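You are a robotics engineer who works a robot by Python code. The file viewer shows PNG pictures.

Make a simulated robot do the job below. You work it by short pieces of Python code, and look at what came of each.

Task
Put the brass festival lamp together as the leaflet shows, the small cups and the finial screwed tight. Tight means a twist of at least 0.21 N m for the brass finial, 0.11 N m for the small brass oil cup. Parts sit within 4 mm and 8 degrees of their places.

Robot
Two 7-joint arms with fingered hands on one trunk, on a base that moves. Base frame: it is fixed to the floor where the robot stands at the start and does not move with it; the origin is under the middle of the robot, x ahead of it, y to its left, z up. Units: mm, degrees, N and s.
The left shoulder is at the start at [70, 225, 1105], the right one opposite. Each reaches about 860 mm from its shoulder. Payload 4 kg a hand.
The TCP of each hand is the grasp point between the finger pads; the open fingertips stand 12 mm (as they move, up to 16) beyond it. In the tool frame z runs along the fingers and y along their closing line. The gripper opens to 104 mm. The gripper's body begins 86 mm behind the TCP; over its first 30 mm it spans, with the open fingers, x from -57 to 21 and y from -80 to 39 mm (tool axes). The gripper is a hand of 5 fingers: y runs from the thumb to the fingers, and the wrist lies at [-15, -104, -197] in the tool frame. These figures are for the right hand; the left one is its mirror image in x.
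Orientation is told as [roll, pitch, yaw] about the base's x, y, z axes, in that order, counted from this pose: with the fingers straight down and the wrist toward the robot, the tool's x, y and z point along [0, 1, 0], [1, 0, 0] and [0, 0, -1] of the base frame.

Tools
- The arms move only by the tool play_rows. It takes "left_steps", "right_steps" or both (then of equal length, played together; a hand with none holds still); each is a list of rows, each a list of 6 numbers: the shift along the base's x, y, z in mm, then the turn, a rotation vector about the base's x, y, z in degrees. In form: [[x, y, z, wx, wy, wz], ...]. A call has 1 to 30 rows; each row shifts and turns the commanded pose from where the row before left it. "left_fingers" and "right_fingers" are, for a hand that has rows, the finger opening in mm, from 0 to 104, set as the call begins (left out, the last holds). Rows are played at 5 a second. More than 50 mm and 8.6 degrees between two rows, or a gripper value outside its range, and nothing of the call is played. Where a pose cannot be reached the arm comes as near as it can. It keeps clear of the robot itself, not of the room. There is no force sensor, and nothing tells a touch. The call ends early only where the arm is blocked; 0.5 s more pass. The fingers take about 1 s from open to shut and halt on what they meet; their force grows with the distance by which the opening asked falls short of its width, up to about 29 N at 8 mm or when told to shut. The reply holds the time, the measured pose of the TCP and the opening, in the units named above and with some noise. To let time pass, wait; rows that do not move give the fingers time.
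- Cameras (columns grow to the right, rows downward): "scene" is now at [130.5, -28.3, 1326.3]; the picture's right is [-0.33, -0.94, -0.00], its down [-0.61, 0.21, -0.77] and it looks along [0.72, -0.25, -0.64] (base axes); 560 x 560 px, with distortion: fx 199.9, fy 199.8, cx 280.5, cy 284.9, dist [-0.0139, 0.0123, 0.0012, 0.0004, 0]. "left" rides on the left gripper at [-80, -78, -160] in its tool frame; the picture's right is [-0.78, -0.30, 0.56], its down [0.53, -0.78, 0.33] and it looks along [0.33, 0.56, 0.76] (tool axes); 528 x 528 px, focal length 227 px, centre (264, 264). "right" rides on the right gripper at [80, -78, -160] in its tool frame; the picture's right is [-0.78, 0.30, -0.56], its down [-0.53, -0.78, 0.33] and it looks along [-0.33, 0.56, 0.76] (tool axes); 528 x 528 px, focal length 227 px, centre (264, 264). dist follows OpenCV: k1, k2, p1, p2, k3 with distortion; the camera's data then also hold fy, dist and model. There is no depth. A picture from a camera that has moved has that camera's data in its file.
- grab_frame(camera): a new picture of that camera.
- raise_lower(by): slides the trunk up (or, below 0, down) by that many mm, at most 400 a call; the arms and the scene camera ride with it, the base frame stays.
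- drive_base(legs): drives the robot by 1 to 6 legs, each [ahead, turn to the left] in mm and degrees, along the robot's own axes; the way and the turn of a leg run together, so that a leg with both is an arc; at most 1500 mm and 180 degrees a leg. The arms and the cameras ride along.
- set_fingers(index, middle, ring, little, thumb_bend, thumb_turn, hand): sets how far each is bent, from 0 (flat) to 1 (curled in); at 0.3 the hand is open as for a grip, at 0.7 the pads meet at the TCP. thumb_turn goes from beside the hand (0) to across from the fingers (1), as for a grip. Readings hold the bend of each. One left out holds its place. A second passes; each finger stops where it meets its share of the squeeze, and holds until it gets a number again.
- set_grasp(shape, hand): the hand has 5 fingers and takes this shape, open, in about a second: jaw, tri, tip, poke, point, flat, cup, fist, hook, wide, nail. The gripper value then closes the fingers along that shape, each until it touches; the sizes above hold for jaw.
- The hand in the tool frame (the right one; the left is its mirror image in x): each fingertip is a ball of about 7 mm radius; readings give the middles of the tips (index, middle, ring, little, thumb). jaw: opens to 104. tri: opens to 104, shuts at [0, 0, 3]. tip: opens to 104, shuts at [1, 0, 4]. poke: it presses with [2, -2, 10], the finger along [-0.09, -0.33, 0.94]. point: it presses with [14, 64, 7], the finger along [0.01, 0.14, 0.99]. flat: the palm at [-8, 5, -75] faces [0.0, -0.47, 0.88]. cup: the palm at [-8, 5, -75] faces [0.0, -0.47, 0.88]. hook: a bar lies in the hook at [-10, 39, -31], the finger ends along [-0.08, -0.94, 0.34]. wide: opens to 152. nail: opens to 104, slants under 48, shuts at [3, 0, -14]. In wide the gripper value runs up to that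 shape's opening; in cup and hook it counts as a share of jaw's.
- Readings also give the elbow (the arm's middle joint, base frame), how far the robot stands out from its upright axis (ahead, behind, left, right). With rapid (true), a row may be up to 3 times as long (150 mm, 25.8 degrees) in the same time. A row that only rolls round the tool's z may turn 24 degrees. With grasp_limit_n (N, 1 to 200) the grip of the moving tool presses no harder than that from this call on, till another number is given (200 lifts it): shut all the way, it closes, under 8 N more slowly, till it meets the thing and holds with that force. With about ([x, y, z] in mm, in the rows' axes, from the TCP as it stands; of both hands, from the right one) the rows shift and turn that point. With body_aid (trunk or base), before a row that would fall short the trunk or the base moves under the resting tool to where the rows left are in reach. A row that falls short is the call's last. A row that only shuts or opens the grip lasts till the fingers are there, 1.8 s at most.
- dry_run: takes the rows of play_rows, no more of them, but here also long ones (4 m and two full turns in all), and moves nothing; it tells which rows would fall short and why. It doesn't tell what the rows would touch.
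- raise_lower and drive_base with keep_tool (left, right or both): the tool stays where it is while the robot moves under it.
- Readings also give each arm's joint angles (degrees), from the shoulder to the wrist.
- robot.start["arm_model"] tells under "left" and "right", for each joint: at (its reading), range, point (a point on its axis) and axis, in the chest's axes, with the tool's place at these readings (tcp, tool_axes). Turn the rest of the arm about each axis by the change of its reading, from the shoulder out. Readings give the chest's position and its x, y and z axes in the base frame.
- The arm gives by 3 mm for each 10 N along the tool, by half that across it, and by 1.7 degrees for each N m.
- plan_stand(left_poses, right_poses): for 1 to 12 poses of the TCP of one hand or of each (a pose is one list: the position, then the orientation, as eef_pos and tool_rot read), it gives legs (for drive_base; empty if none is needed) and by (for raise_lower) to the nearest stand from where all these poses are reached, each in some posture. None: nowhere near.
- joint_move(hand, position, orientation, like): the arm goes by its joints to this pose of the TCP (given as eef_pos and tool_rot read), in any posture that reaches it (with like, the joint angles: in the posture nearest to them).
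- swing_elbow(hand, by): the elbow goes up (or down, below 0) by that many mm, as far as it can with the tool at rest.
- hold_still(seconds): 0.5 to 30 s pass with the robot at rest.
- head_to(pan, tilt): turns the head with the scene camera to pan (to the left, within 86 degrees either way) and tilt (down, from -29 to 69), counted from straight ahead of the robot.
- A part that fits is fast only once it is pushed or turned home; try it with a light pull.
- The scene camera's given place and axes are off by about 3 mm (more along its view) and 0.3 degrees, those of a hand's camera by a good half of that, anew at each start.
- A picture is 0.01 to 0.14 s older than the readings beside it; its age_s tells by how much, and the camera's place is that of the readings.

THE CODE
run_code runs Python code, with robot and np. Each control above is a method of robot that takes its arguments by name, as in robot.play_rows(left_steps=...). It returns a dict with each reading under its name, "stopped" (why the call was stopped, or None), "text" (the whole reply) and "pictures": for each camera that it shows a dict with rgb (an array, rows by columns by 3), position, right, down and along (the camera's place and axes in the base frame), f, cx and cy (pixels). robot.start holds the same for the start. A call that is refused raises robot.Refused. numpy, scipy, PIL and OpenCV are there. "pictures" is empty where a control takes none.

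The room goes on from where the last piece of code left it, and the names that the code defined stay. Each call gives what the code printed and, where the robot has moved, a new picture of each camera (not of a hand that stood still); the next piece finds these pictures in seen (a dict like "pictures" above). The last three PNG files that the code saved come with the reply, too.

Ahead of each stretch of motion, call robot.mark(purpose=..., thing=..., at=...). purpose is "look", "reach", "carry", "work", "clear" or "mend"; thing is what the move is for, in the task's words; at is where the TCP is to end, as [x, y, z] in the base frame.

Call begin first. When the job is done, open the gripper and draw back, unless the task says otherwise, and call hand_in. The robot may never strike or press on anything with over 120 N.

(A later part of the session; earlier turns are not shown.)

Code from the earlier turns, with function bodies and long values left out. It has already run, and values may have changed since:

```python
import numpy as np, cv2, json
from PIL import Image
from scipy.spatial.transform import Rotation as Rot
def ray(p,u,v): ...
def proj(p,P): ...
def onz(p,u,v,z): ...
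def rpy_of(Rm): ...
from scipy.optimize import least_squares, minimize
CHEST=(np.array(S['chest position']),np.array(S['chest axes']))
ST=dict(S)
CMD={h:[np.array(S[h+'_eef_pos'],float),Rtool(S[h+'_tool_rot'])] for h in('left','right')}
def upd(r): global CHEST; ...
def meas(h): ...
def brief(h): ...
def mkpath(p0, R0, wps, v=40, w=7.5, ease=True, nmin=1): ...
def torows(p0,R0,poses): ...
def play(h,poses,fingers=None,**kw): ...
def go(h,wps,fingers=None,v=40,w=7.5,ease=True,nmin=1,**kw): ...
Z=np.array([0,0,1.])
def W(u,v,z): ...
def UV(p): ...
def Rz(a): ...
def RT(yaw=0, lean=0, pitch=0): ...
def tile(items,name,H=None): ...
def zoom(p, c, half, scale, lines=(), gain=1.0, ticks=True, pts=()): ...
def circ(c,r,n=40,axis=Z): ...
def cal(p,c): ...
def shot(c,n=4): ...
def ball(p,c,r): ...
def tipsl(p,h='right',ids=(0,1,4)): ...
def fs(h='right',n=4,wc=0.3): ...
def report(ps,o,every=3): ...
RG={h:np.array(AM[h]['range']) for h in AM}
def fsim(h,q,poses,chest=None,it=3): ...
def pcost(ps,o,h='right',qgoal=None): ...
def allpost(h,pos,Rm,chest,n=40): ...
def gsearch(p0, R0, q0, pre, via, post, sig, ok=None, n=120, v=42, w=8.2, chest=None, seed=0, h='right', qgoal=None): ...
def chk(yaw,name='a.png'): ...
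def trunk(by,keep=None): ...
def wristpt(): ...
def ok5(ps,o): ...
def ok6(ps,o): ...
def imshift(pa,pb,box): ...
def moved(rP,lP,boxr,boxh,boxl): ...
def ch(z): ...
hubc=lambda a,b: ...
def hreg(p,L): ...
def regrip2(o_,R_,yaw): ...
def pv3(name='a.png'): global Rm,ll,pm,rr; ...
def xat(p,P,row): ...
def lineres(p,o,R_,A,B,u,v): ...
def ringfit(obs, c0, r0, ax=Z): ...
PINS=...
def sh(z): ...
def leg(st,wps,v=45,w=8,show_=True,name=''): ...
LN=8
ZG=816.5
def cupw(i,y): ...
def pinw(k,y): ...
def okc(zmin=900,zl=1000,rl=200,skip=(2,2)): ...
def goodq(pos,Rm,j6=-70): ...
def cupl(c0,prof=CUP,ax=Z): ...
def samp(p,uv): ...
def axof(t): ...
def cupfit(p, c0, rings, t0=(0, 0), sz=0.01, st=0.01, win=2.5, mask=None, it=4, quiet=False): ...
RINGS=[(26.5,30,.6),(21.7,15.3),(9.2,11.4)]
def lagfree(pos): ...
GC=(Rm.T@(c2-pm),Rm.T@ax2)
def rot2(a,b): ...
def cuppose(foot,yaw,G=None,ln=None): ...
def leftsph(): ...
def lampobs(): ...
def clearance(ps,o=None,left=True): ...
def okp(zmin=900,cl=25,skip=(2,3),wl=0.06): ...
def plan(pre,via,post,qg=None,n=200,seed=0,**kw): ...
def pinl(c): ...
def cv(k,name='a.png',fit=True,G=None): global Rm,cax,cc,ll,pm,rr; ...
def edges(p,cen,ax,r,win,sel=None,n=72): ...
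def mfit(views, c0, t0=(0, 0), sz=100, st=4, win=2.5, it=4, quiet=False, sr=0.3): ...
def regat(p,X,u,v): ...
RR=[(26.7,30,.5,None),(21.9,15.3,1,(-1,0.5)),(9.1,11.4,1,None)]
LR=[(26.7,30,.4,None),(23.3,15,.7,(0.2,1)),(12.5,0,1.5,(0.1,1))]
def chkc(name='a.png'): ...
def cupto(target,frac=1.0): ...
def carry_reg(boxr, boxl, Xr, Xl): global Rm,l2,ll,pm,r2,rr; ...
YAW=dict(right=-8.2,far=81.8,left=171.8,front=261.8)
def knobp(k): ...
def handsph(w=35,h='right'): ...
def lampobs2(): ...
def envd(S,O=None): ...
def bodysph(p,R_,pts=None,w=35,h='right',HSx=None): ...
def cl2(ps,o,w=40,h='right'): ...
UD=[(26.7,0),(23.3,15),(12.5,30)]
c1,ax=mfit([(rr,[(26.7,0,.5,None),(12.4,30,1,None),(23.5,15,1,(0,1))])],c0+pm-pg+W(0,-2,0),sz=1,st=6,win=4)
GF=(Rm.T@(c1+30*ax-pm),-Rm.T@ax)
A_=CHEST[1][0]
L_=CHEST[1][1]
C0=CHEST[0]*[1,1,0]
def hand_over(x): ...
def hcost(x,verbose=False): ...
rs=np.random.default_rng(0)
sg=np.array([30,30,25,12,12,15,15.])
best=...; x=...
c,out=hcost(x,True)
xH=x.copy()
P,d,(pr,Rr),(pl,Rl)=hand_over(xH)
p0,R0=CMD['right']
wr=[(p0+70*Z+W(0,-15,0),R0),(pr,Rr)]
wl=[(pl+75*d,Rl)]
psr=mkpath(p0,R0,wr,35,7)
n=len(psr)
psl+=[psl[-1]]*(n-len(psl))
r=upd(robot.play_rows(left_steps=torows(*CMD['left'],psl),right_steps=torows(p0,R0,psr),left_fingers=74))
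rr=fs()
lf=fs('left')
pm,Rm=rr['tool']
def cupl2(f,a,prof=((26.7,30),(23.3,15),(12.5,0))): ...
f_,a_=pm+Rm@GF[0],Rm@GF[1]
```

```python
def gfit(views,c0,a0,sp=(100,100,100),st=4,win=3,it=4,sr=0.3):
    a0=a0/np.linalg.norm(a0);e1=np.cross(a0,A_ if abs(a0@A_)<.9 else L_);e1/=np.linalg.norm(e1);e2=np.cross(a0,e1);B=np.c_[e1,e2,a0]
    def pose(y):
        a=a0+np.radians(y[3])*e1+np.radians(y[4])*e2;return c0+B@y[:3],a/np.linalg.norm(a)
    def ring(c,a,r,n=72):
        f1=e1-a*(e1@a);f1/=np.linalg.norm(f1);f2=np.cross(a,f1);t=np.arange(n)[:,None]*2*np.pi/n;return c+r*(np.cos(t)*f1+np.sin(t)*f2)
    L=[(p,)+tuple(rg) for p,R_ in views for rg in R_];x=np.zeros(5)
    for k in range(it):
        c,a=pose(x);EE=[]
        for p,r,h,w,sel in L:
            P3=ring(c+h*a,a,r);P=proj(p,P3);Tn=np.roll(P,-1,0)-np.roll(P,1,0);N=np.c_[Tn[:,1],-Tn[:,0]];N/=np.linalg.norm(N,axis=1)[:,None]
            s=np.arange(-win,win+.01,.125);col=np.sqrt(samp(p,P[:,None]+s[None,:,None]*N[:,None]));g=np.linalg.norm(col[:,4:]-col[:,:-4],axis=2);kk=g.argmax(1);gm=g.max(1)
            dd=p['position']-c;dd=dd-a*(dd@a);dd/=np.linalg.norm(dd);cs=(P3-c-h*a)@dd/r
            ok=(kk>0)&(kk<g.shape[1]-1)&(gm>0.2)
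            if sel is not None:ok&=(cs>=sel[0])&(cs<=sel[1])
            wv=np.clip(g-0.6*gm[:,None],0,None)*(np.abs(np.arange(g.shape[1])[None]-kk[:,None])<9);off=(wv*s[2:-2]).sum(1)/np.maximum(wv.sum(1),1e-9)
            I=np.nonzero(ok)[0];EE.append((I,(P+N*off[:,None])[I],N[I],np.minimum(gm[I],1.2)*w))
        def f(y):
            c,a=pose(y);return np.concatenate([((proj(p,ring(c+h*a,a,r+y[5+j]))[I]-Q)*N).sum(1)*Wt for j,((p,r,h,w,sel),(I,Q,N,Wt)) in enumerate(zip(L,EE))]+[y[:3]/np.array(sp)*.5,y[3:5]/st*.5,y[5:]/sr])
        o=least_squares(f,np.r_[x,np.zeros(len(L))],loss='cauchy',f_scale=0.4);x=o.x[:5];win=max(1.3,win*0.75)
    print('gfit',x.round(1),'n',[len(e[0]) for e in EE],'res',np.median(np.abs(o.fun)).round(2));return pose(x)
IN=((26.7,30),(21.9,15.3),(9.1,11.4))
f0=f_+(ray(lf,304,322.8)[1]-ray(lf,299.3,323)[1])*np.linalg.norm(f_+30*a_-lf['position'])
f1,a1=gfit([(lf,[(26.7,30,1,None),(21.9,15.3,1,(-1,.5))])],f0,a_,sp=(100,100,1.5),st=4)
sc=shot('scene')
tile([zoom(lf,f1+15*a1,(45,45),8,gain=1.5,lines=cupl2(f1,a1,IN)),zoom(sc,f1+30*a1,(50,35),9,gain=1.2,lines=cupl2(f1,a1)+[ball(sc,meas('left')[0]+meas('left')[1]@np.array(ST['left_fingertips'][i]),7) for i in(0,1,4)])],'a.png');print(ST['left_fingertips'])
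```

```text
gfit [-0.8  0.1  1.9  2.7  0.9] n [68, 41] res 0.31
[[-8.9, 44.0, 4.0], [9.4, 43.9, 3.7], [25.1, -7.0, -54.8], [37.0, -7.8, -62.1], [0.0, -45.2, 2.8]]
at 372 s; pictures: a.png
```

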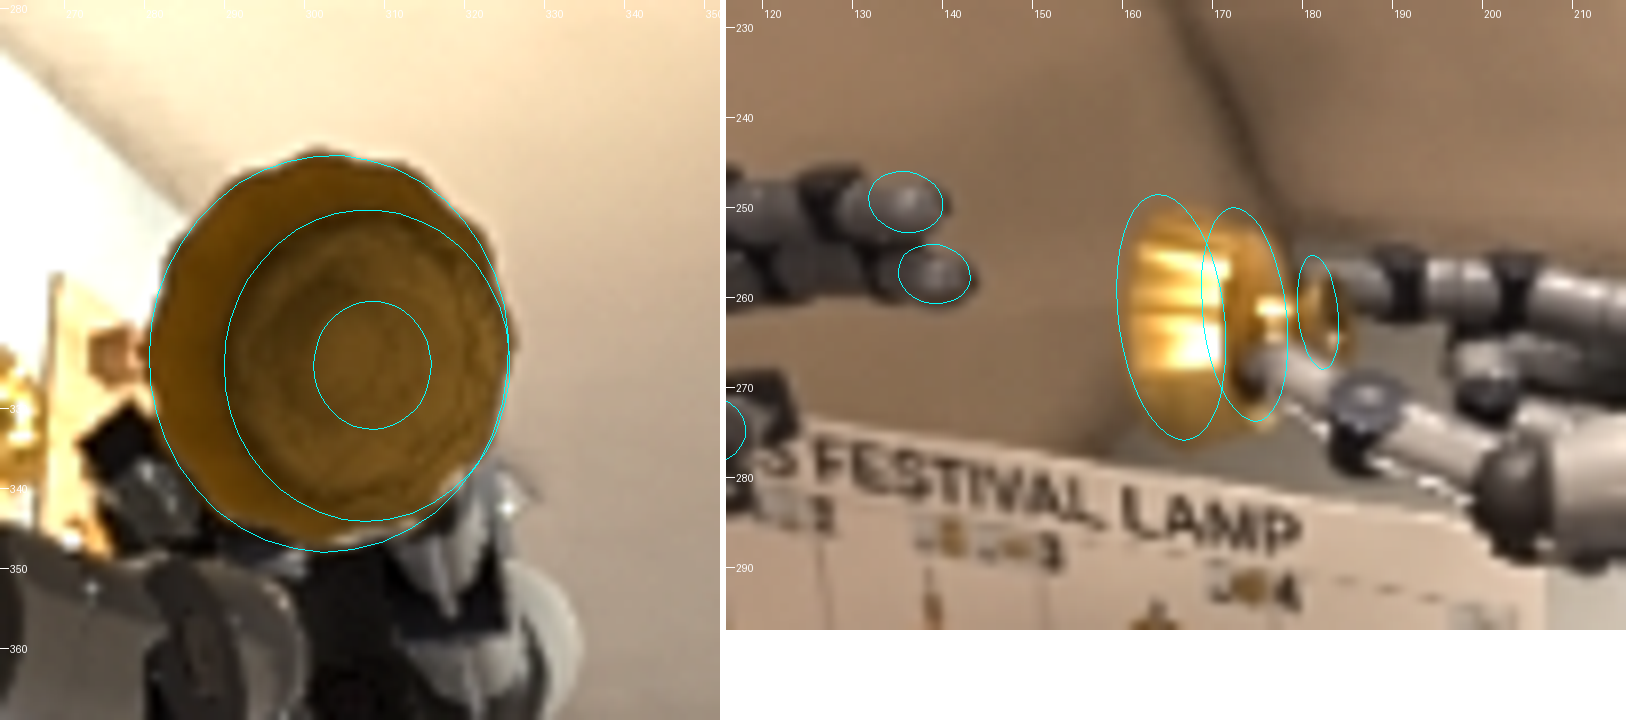

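```python
v_=f1+30*a1-lf['position'];f1=f1+2.5*v_/np.linalg.norm(v_)
Rl2=rot2(Rl@np.array([-0.03,0,-1]),a1)@Rl
lagl=lf['tool'][0]-CMD['left'][0]
pl2=f1+24.5*a1-Rl2@np.array([0.2,0.5,3.3])-lagl
go('left',[(pl2+25*a1,Rl2,18),(pl2,Rl2,8)])
lf=fs('left');pm,Rm=lf['tool'];sc=shot('scene')
f2,a2=gfit([(lf,[(26.7,30,1,None),(21.9,15.3,1,(-1,.5))])],f1,a1,sp=(100,100,1.0),st=3);print(Rm.T@(f2+24.5*a2-pm),Rm.T@a2)
tile([zoom(lf,f2+15*a2,(50,50),7,gain=1.5,lines=cupl2(f2,a2,IN)+tipsl(lf,'left')),zoom(sc,f1+25*a1,(35,30),12,gain=1.2,lines=cupl2(f2,a2)+[ball(sc,meas('left')[0]+meas('left')[1]@np.array(ST['left_fingertips'][i]),7) for i in(0,1,4)])],'a.png')
```

```text
left t 374.2 pos [657.9, 182.7, 1273.8] rot [-88.5, 14.7, 7.2] w 75.9 q [37.0, 50.2, -30.6, 118.0, 101.7, -41.1, 69.2] err [ 0.6 -0.2 -1.1] [ 0.1 -0.   0.1] stopped None
gfit [ 0.4  2.4  3.3 -2.6 -1.4] n [47, 38] res 0.24
[-0.8 -1.7 -0.8] [-0.1  0.  -1. ]
at 374 s; pictures: scene, left, a.png
```

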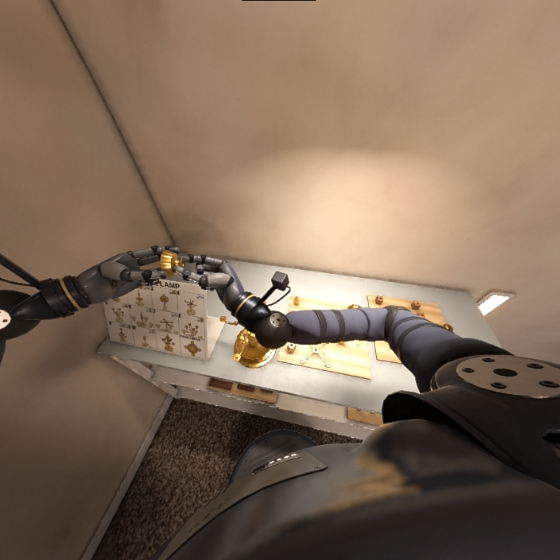

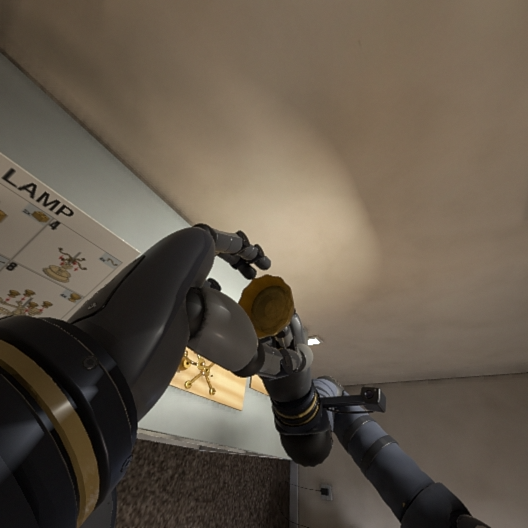

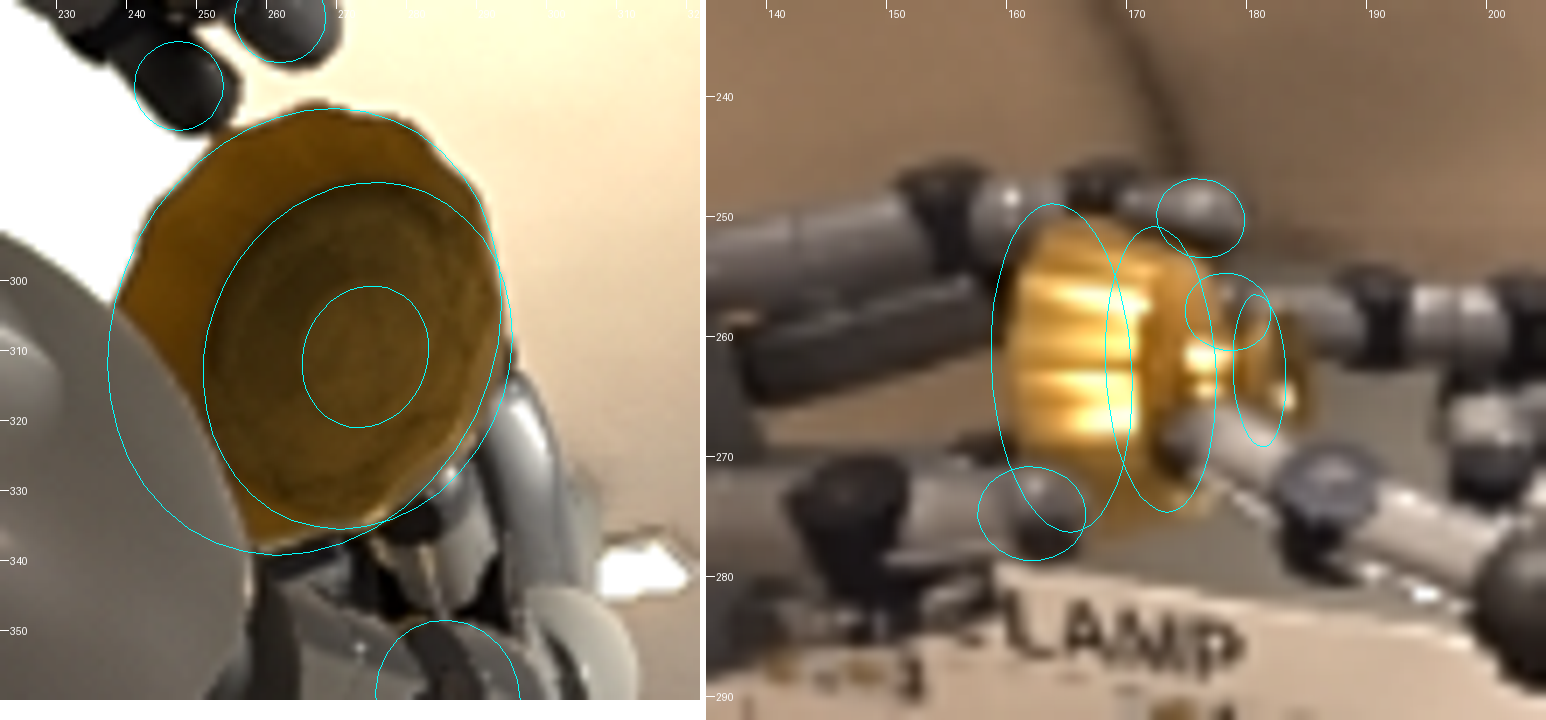

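```python
play('left',[tuple(CMD['left'])]*6,fingers=0,grasp_limit_n=6);brief('left')
lf=fs('left');pm,Rm=lf['tool'];sc=shot('scene');print(ST['left_fingertips'],ST['right_width'])
f2,a2=gfit([(lf,[(27.2,30,1,None),(22.2,15.3,1,(-1,.5))])],f1,a1,sp=(100,100,1.0),st=3);print(Rm.T@(f2+24.5*a2-pm),Rm.T@a2)
tile([zoom(lf,f2+15*a2,(50,50),7,gain=1.5,lines=cupl2(f2,a2,IN)+tipsl(lf,'left')),zoom(sc,f1+25*a1,(35,30),12,gain=1.2)],'a.png')
```

```text
left t 376.9 pos [657.9, 182.7, 1273.6] rot [-88.5, 14.7, 7.2] w 44.0 q [37.0, 50.2, -30.6, 118.0, 101.7, -41.1, 69.2] err [ 0.6 -0.2 -1.3] [ 0.1 -0.   0.1] stopped None
[[-8.6, 30.1, 3.7], [9.1, 30.9, 4.1], [25.3, -7.0, -61.9], [35.1, -6.5, -68.1], [-0.6, -27.6, 2.5]] 21.5
gfit [ 2.1  0.2 -0.6 -1.1 -1.8] n [34, 36] res 0.22
[0.9 1.1 3. ] [-0.1  0.  -1. ]
at 377 s; pictures: scene, left, a.png
```

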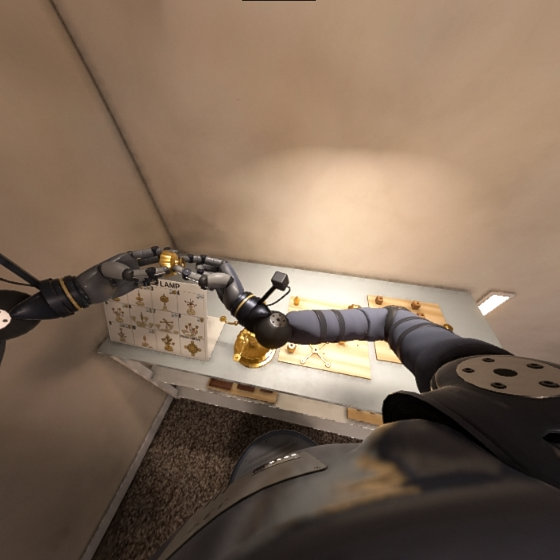

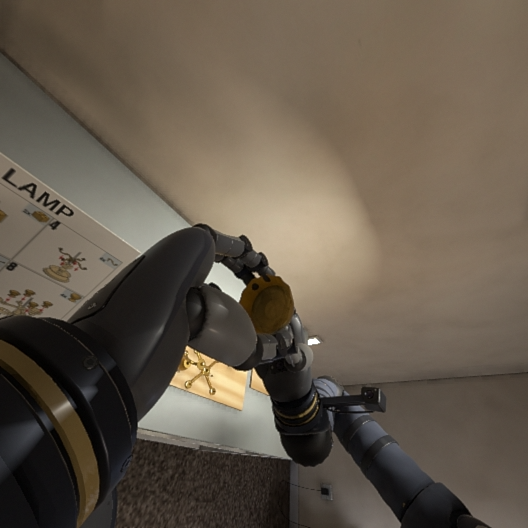

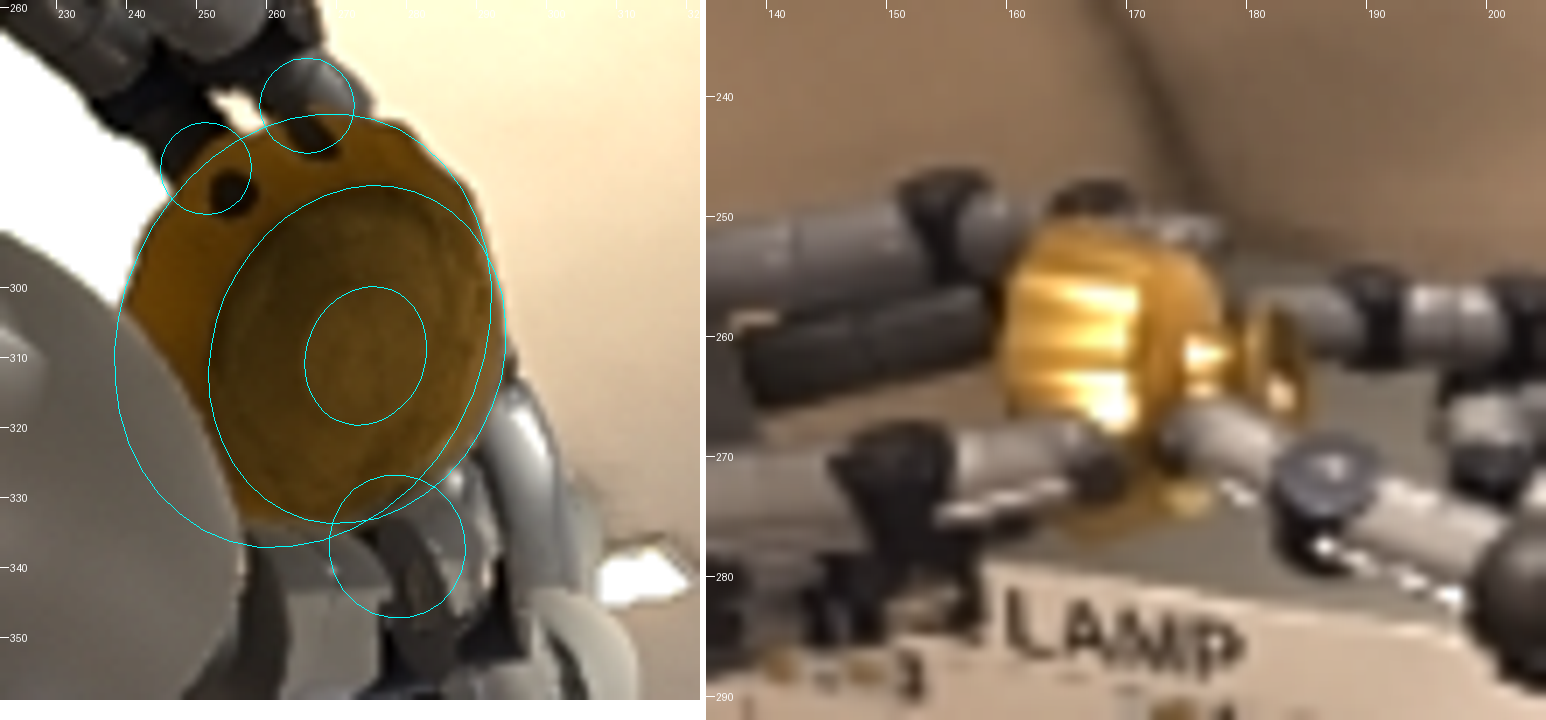

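```python
p0,R0=CMD['right']
play('right',[(p0,R0)]*2+[(p0-R0[:,2]*s,R0) for s in(6,20,40,55)],fingers=48);brief('right')
lf=fs('left');pm,Rm=lf['tool'];sc=shot('scene');print(ST['left_fingertips'],ST['left_width'])
f2,a2=gfit([(lf,[(27.2,30,1,None),(22.2,15.3,1,(-1,.5))])],f2,a2,sp=(100,100,1.5),st=4);print(Rm.T@(f2+24.5*a2-pm),Rm.T@a2)
tile([zoom(lf,f2+15*a2,(50,50),7,gain=1.5,lines=cupl2(f2,a2,IN)+tipsl(lf,'left')),zoom(sc,f1+25*a1,(35,30),12,gain=1.2,lines=cupl2(f2,a2))],'a.png')
```

```text
right t 379.6 pos [662.0, 107.9, 1246.2] rot [114.4, 9.8, 4.1] w 48.1 q [31.8, 42.0, -66.2, 133.6, 130.7, 44.9, 18.4] err [ 1.6 -2.7 -1.1] [-0.1  0.2  0.2] stopped None
[[-7.8, -0.5, 2.6], [8.9, 4.7, 2.3], [25.3, -6.4, -56.0], [35.9, -8.2, -62.9], [0.0, -16.1, 1.9]] 7.5
gfit [ 1.6 -1.3  0.2  1.4  3.2] n [20, 21] res 0.26
[3.  1.7 3. ] [-0. -0. -1.]
at 380 s; pictures: scene, right, left, a.png
```

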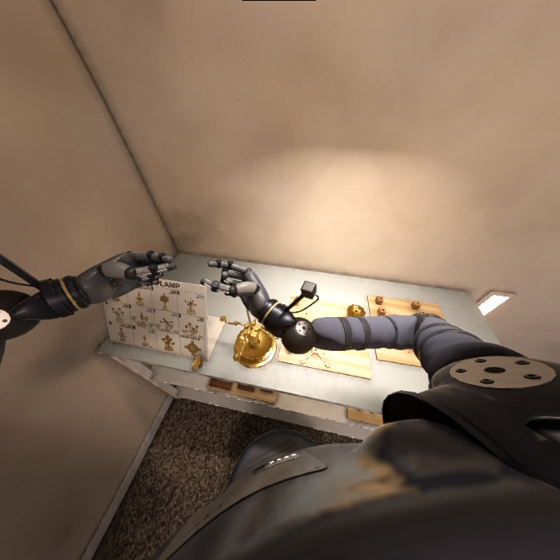

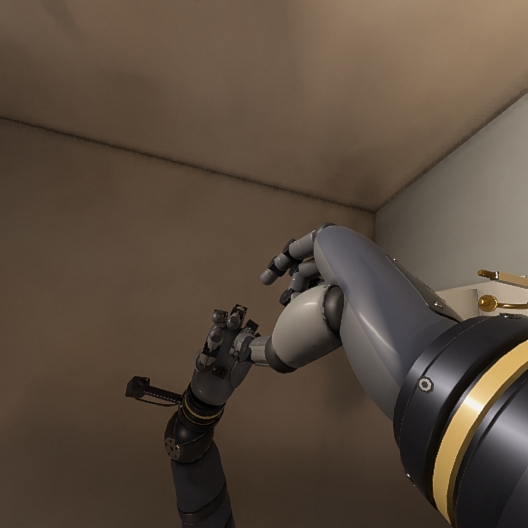

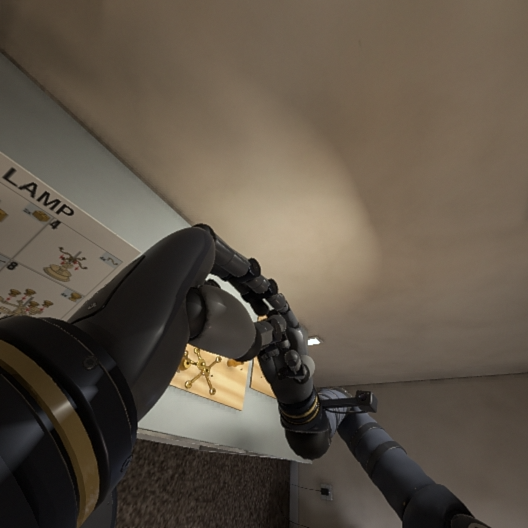

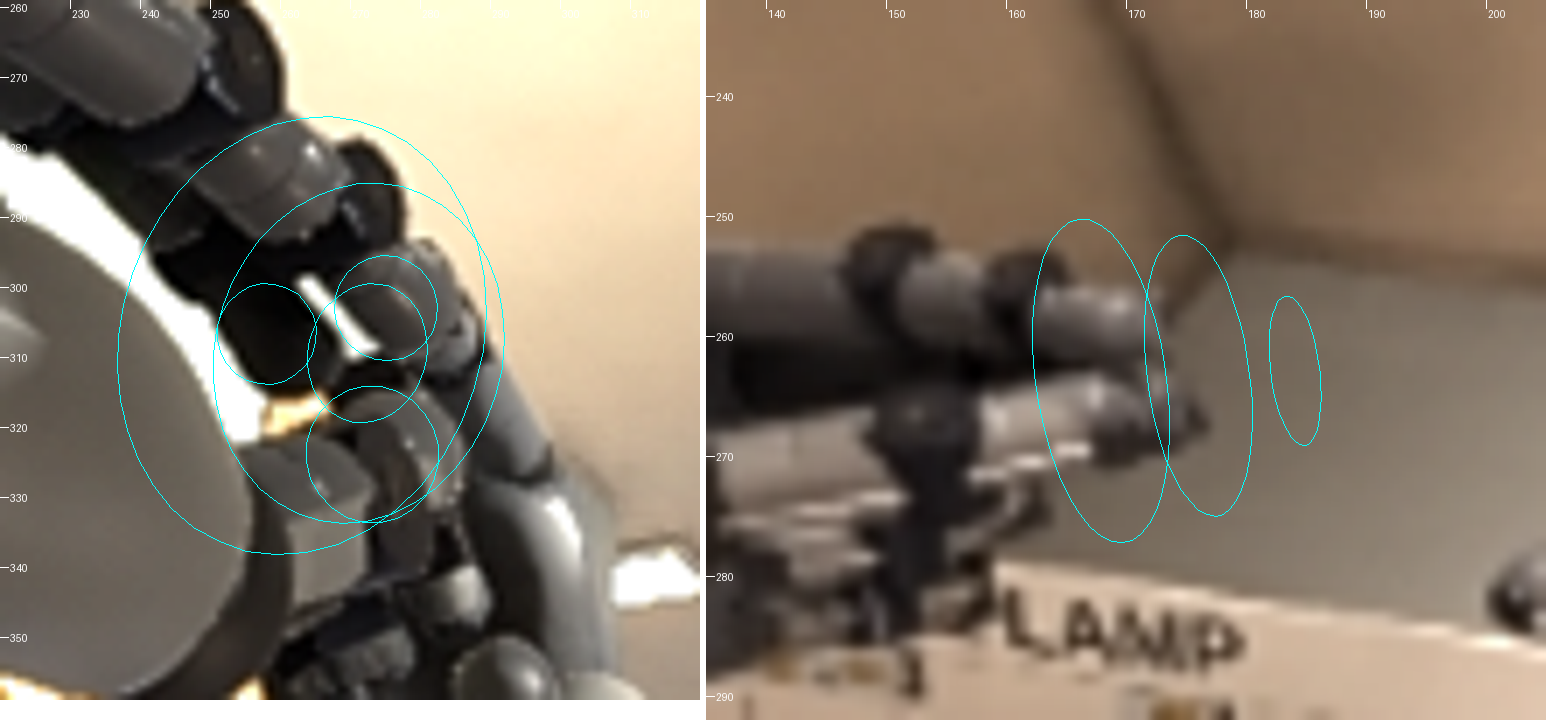

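```python
s1=seen['scene'];sc=shot('scene');sc2=shot('scene')
tile([zoom(cal(s1,'scene'),(215,370),(70,60),5,gain=1.2),zoom(sc2,(215,370),(70,60),5,gain=1.2)],'a.png')
tile([Image.fromarray(sc2['rgb']).resize((1120,1120),Image.BICUBIC)],'b.png')
```

```text
at 380 s; pictures: a.png, b.png
```

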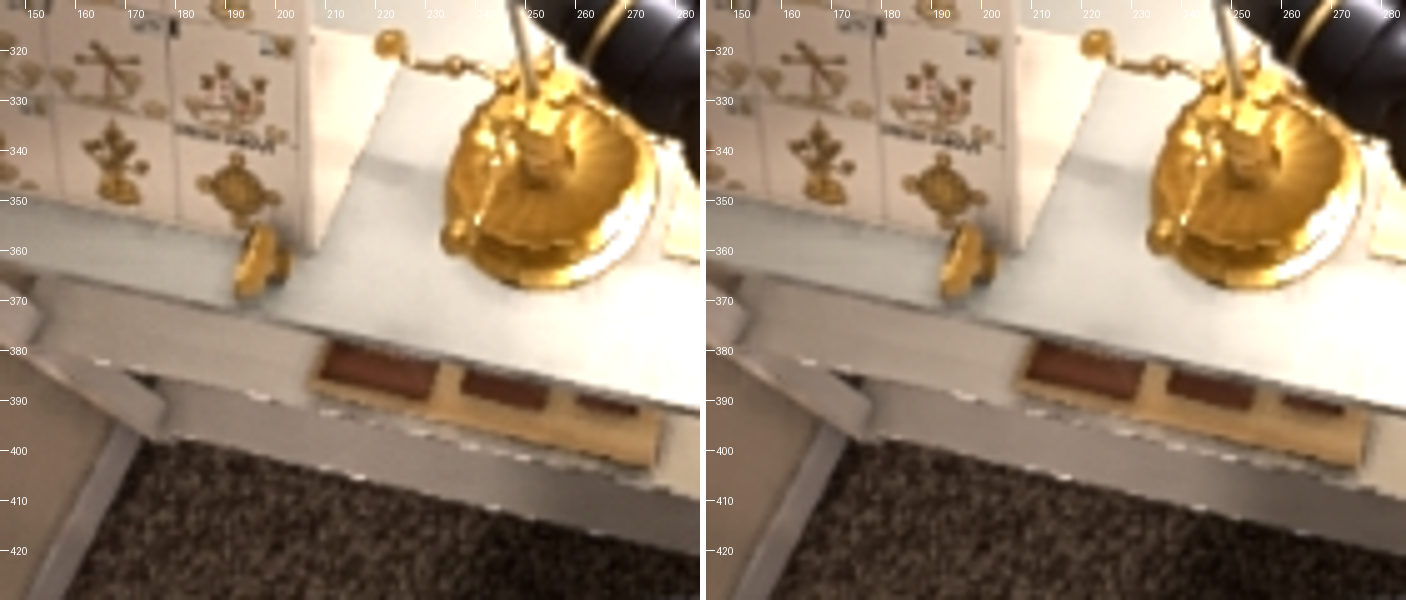

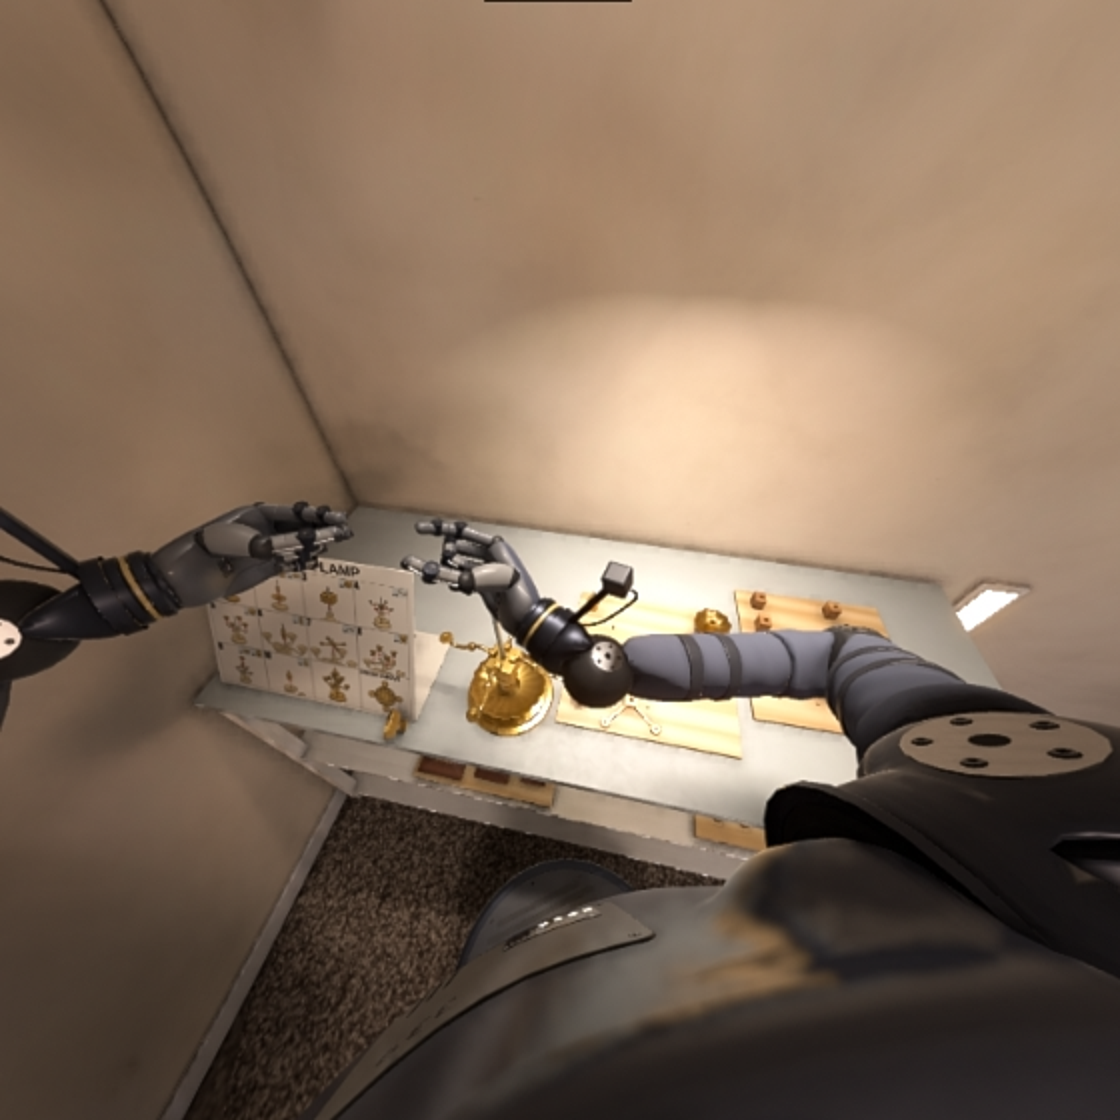

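```python
sc=shot('scene',10)
for nm,(u,v,z) in dict(bowl=(195.5,362,803),foot=(200.8,363.3,791),edge1=(200,373.7,780.5),edge2=(160,364.5,780.5),leaf=(207.7,360.3,781),leaf2=(150,350,781),leftend=(97,352,780.5)).items():print(nm,UV(onz(sc,u,v,z)))
def sidepose(u,v,az,el):
    a=Rz(az-11.8)@np.array([np.cos(np.radians(el)),0,np.sin(np.radians(el))])
    lo=min(h*a[2]-r*np.cos(np.radians(el)) for r,h in((26.7,30),(23.3,15),(12.5,0)));return W(u,v,780.5-lo),a
ims=[zoom(sc,(198,362),(16,16),16,gain=1.3)]
for pz in((574,383,85,36),(574,387,85,-13)):
    f_,a_=sidepose(*pz);ims.append(zoom(sc,(198,362),(16,16),16,gain=1.3,lines=cupl2(f_,a_)))
tile(ims,'a.png')
```

```text
bowl [573.9 398.4 803. ]
foot [576.7 382.6 791. ]
edge1 [544.2 373.3 780.5]
edge2 [546.  535.8 780.5]
leaf [595.3 366.5 781. ]
leaf2 [589.4 607.2 781. ]
leftend [543.3 804.9 780.5]
at 380 s; pictures: a.png
```

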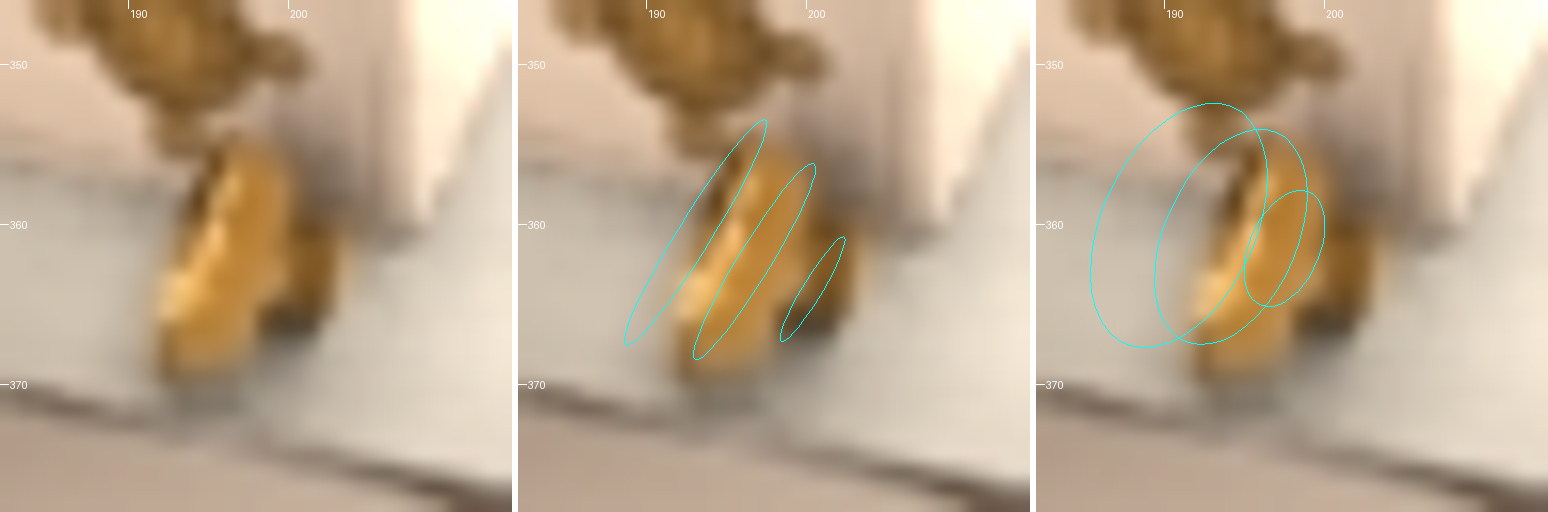

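```python
Rn=RT(-75,-5,25);thumb=np.array([0,-43.6,2.6])
tp=W(572,425,880);ph_=tp-Rn@thumb;print(UV(ph_))
p0,R0=CMD['left'];q0=np.array(ST['left_joint angles'])
def okl(ps,o):
    c=cl2(ps[::2],o[::2],72,'left');P=np.array([p for p,_ in ps])
    return np.clip(30-c,0,None).sum()*2+np.linalg.norm(np.diff(P,axis=0),axis=1).sum()*0.06+np.clip(np.array([x[1][3][1] for x in o])-640,0,None).sum()
def pc2(ps,o,h='left',qgoal=None):return 0
wps,ps,o=gsearch(p0,R0,q0,[],[(W(560,380,1080),RT(-35,-45,12))],[(ph_,Rn)],(30,10),okl,n=100,h='left',v=38,w=7.5)
report(ps,o,2);print(cl2(ps,o,72,'left'))
p2=mkpath(ph_,Rn,[(W(573,412,822)-Rn@thumb,Rn),(W(580,372,819)-Rn@thumb,Rn)],15);o2=fsim('left',o[-1][0],p2);report(p2,o2,3);print(cl2(p2,o2,72,'left'))
```

```text
[582.2 387.9 900.8]
cost 54.6 rows 17
[ 606.  315. 1262.] yaw 17 [ 36.  49. -30. 116. 105. -43.  62.] elb [ 166.  509. 1161.] fore-rod 413 cam-rod 349 e 0.0
[ 606.  321. 1212.] yaw 9 [ 34.  43. -29. 106. 112. -53.  35.] elb [ 182.  493. 1137.] fore-rod 399 cam-rod 345 e 0.0
[ 606.  327. 1161.] yaw 0 [ 34.  39. -30.  97. 114. -63.  13.] elb [ 203.  482. 1125.] fore-rod 388 cam-rod 344 e 0.0
[ 607.  333. 1111.] yaw -11 [ 36.  35. -32.  88. 112. -71.  -6.] elb [ 225.  474. 1119.] fore-rod 378 cam-rod 344 e 0.0
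[ 607.  340. 1061.] yaw -22 [ 38.  32. -34.  80. 109. -77. -23.] elb [ 245.  468. 1118.] fore-rod 366 cam-rod 342 e 0.0
[ 603.  350. 1015.] yaw -35 [ 39.  29. -36.  73. 107. -82. -43.] elb [ 259.  460. 1115.] fore-rod 363 cam-rod 342 e 0.0
[595. 364. 973.] yaw -49 [ 40.  27. -37.  64. 107. -88. -64.] elb [ 270.  453. 1112.] fore-rod 370 cam-rod 345 e 0.0
[588. 378. 932.] yaw -64 [ 41.  25. -38.  55. 104. -92. -85.] elb [ 284.  447. 1112.] fore-rod 376 cam-rod 345 e 0.0
[582. 388. 901.] yaw -75 [  42.   23.  -40.   48.  102.  -94. -101.] elb [ 294.  442. 1113.] fore-rod 380 cam-rod 342 e 0.0
[582. 388. 901.] yaw -75 [  42.   23.  -40.   48.  102.  -94. -101.] elb [ 294.  442. 1113.] fore-rod 380 cam-rod 342 e 0.0
[[203. 186. 170. 156. 142. 131. 122. 114. 111.  99.  87.  78.  72.  71.  72.  78.  83.]
 [389. 381. 374. 367. 359. 346. 334. 322. 310. 298. 291. 284. 279. 274. 269. 266. 264.]
 [203. 184. 164. 146. 129. 113.  99.  86.  74.  63.  58.  54.  51.  48.  47.  42.  41.]
 [422. 404. 385. 364. 344. 324. 304. 285. 259. 234. 210. 187. 165. 143. 122. 101.  91.]]
[582. 386. 894.] yaw -75 [  42.   22.  -40.   47.  102.  -94. -102.] elb [ 296.  440. 1112.] fore-rod 378 cam-rod 341 e 0.1
[583. 377. 852.] yaw -75 [  43.   18.  -41.   36.  100.  -93. -110.] elb [ 316.  423. 1109.] fore-rod 366 cam-rod 332 e 0.0
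[589. 342. 840.] yaw -75 [  39.   17.  -42.   41.   99.  -89. -107.] elb [ 310.  411. 1095.] fore-rod 336 cam-rod 296 e 0.0
[590. 335. 840.] yaw -75 [  39.   16.  -42.   42.   99.  -88. -106.] elb [ 309.  409. 1092.] fore-rod 329 cam-rod 289 e 0.1
[[ 82.  79.  77.  77.  75.  62.  50.  44.]
 [261. 254. 247. 241. 233. 221. 210. 204.]
 [ 37.  30.  23.  16.  10.   7.   5.   7.]
 [ 84.  70.  56.  42.  33.  31.  30.  30.]]
at 380 s; pictures: none, as the robot has not moved
```

```python
import inspect
sc=shot('scene',6);ll=shot('left',4);rr=shot('right',4)
Image.fromarray(sc['rgb']).resize((1120,1120),Image.BICUBIC).save('a.png')
tile([ll['rgb'],rr['rgb']],'b.png')
f_,a_=sidepose(575,380,100,36)
tile([zoom(sc,f_+15*a_,(24,24),16,gain=1.3),zoom(sc,f_+15*a_,(24,24),16,gain=1.3,lines=cupl2(f_,a_))],'c.png')
print(len(ps),UV(ps[-1][0]),rpy_of(ps[-1][1]))
print(RINGS,RR,LR,IN,UD,GC,LN,ZG,YAW)
```

```text
17 [582.2 387.9 900.8] [ -5.  -25.  -86.8]
[(26.5, 30, 0.6), (21.7, 15.3), (9.2, 11.4)] [(26.7, 30, 0.5, None), (21.9, 15.3, 1, (-1, 0.5)), (9.1, 11.4, 1, None)] [(26.7, 30, 0.4, None), (23.3, 15, 0.7, (0.2, 1)), (12.5, 0, 1.5, (0.1, 1))] ((26.7, 30), (21.9, 15.3), (9.1, 11.4)) [(26.7, 0), (23.3, 15), (12.5, 30)] (array([-2.3, -1.7, 20.4]), array([ 0.1,  0. , -1. ])) 8 816.5 {'right': -8.2, 'far': 81.8, 'left': 171.8, 'front': 261.8}
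at 380 s; pictures: a.png, b.png, c.png
```

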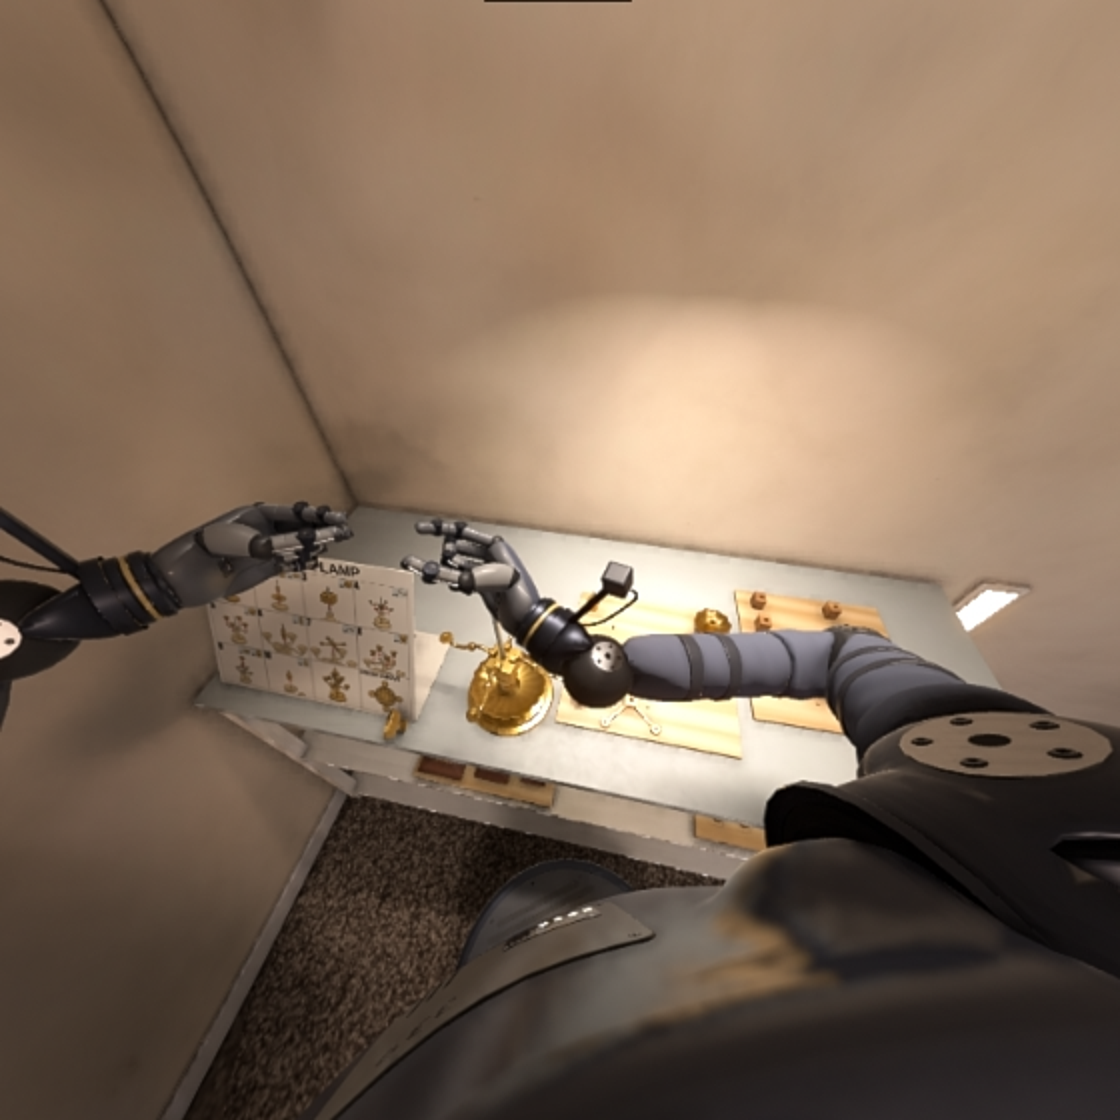

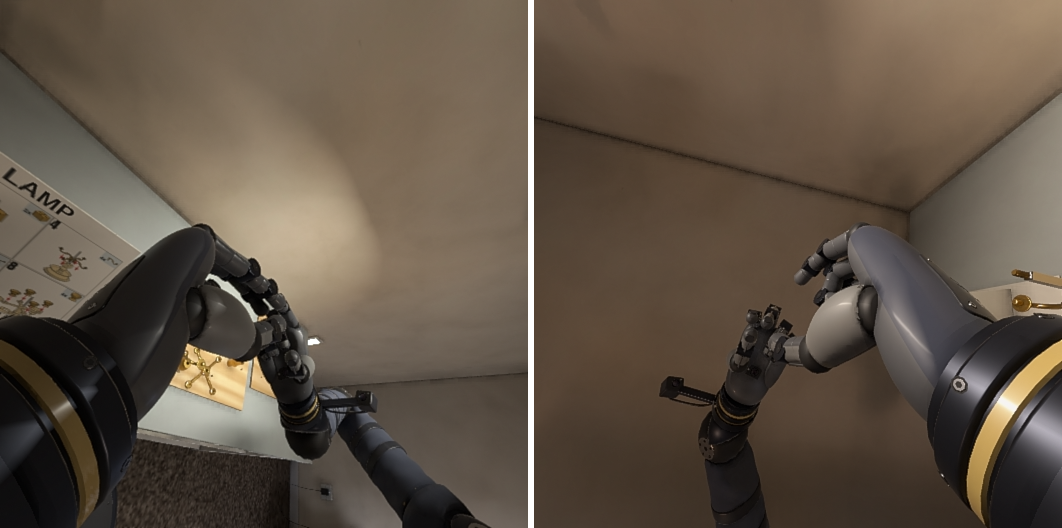

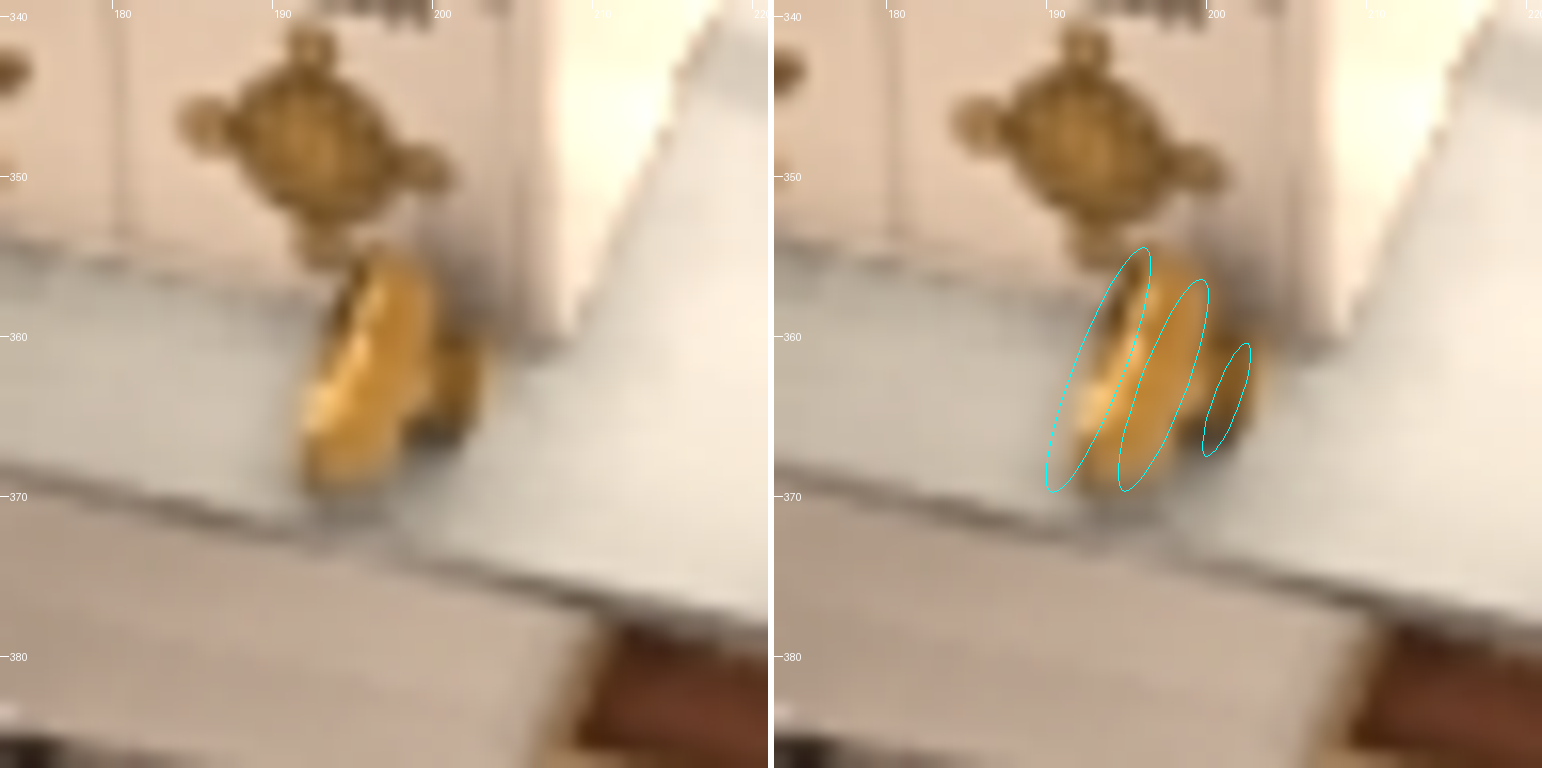

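```python
def unit(x):return np.array(x,float)/np.linalg.norm(x)
def rimpose(f,a,r,hh=23.5,tl=14,roll=0):
    r=unit(r-a*(r@a));t=np.radians(tl);d=np.cos(t)*a+np.sin(t)*r;n=np.cos(t)*r-np.sin(t)*a
    Rm=np.c_[np.cross(n,-d),n,-d];Rm=Rm@Rot.from_euler('y',roll,degrees=True).as_matrix()
    pt=f+hh*a+(22.6+(hh-15)*0.245)*r
    return (pt-Rm@np.array([0,0,3.2]),Rm)
def tipsph(w,h):
    t=w/2+7;S=[]
    def chain(P):
        for a,b in zip(P[:-1],P[1:]):
            for s in np.linspace(0,1,4)[:-1]:S.append(np.array(a,float)*(1-s)+np.array(b,float)*s)
        S.append(np.array(P[-1],float))
    chain([(0,t,3,7),(4,t+12,-14,9),(9,t*.6+32,-42,10),(10,38,-90,15)])
    for x in(-9,-28,-44):chain([(x,-5,-52,8),(x,8,-34,9),(x,35,-48,10),(x,32,-90,14)])
    chain([(0,-t,3,8),(0,-t-10,-20,10),(0,-t*.5-26,-52,19),(-3,-30,-100,24)])
    for x in(0,-34):chain([(x,25,-100,23),(x,-20,-125,24),(x*.5-8,-60,-160,34)])
    S+=[np.array([-15,-104,-197,42.]),np.array([84,-84,-168,27.])]
    chain([(70,-92,-175,12),(10,-90,-175,14)])
    S=np.array(S)
    if h=='left':S[:,0]*=-1
    return S
def cl3(ps,o,w=24,h='left'):
    H=tipsph(w,h);O=lampobs2();n=len(H);out=[]
    for (p,R_),x in zip(ps,o):
        d=envd(bodysph(p,R_,x[1],HSx=H),O);out.append((d[0][:n].min(),d[0][n:].min(),d[1].min(),d[2].min()))
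    return np.array(out).round().T
f_,a_=sidepose(575,380,100,36)
for psi in(0,20,40):
  for roll in(-15,0,15):
    r=Rot.from_rotvec(np.radians(-psi)*a_).as_matrix()@unit(Z-a_*(a_@Z))
    p,Rm=rimpose(f_,a_,r,roll=roll)
    o=[x for x in allpost('left',p,Rm,CHEST,10) if x[0][5]<0]
    s=''
    if o:s=str(o[0][0].round())+' '+str(cl3([(p,Rm)],[o[0]]).T[0])
    print(psi,roll,UV(p).round(),rpy_of(Rm).round(),'cam',UV(p+Rm@np.array([-80,-78,-160])).round(),s)
print()
for yaw in(-100,-80,-60,-40,-20,0):
  for roll in(0,):
    p,Rm=rimpose(PINS['front']-7*Z,Z,Rz(yaw-11.8)@np.array([1,0,0.]),roll=roll)
    o=[x for x in allpost('left',p,Rm,CHEST,10) if x[0][5]<0]
    print(yaw,roll,UV(p).round(),rpy_of(Rm).round(),[(x[0].round(),x[1][3].round(),cl3([(p,Rm)],[x]).T[0]) for x in o[:1]])
```

```text
0 -15 [575. 387. 827.] [-15. -40. -92.] cam [509. 550. 911.] 
0 0 [574. 386. 827.] [  0. -40. -92.] cam [467. 533. 899.] 
0 15 [573. 386. 827.] [ 15. -40. -92.] cam [431. 509. 879.] 
20 -15 [566. 386. 826.] [   5.  -37. -116.] cam [513. 558. 902.] 
20 0 [565. 386. 826.] [  20.  -37. -116.] cam [473. 550. 878.] 
20 15 [564. 386. 825.] [  35.  -37. -116.] cam [440. 535. 847.] 
40 -15 [558. 387. 822.] [  21.  -27. -136.] cam [520. 564. 894.] 
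40 0 [557. 387. 822.] [  36.  -27. -136.] cam [488. 565. 860.] 
40 15 [556. 387. 822.] [  51.  -27. -136.] cam [462. 558. 820.] 

-100 0 [574. 194. 963.] [   0.   14. -112.] [(array([  28.,    0.,  -41.,   98.,   46., -114.,  -74.]), array([ 324.,  308., 1049.]), array([ 10., 117., 177., 168.]))]
-80 0 [583. 194. 963.] [  0.  14. -92.] [(array([  23.,   -5.,  -33.,  100.,   34., -113.,  -64.]), array([ 314.,  269., 1036.]), array([ 10., 124., 176., 168.]))]
-60 0 [591. 197. 963.] [  0.  14. -72.] [(array([  19.,   -8.,  -30.,  102.,   25., -109.,  -51.]), array([ 305.,  247., 1030.]), array([ 11., 132., 165., 168.]))]
-40 0 [598. 202. 963.] [  0.  14. -52.] [(array([  14.,  -14.,  -24.,  105.,   10., -107.,  -43.]), array([ 300.,  201., 1028.]), array([ -0., 138., 145., 168.]))]
-20 0 [603. 210. 963.] [  0.  14. -32.] [(array([   9.,  -22.,  -19.,  107.,   -6., -103.,  -35.]), array([ 298.,  152., 1035.]), array([  6., 144., 129., 168.]))]
0 0 [604. 219. 963.] [ -0.  14. -12.] [(array([   7.,  -22.,  -20.,  109.,  -13., -100.,  -17.]), array([ 290.,  147., 1034.]), array([  4., 148., 109., 168.]))]
at 380 s; pictures: none, as the robot has not moved
```

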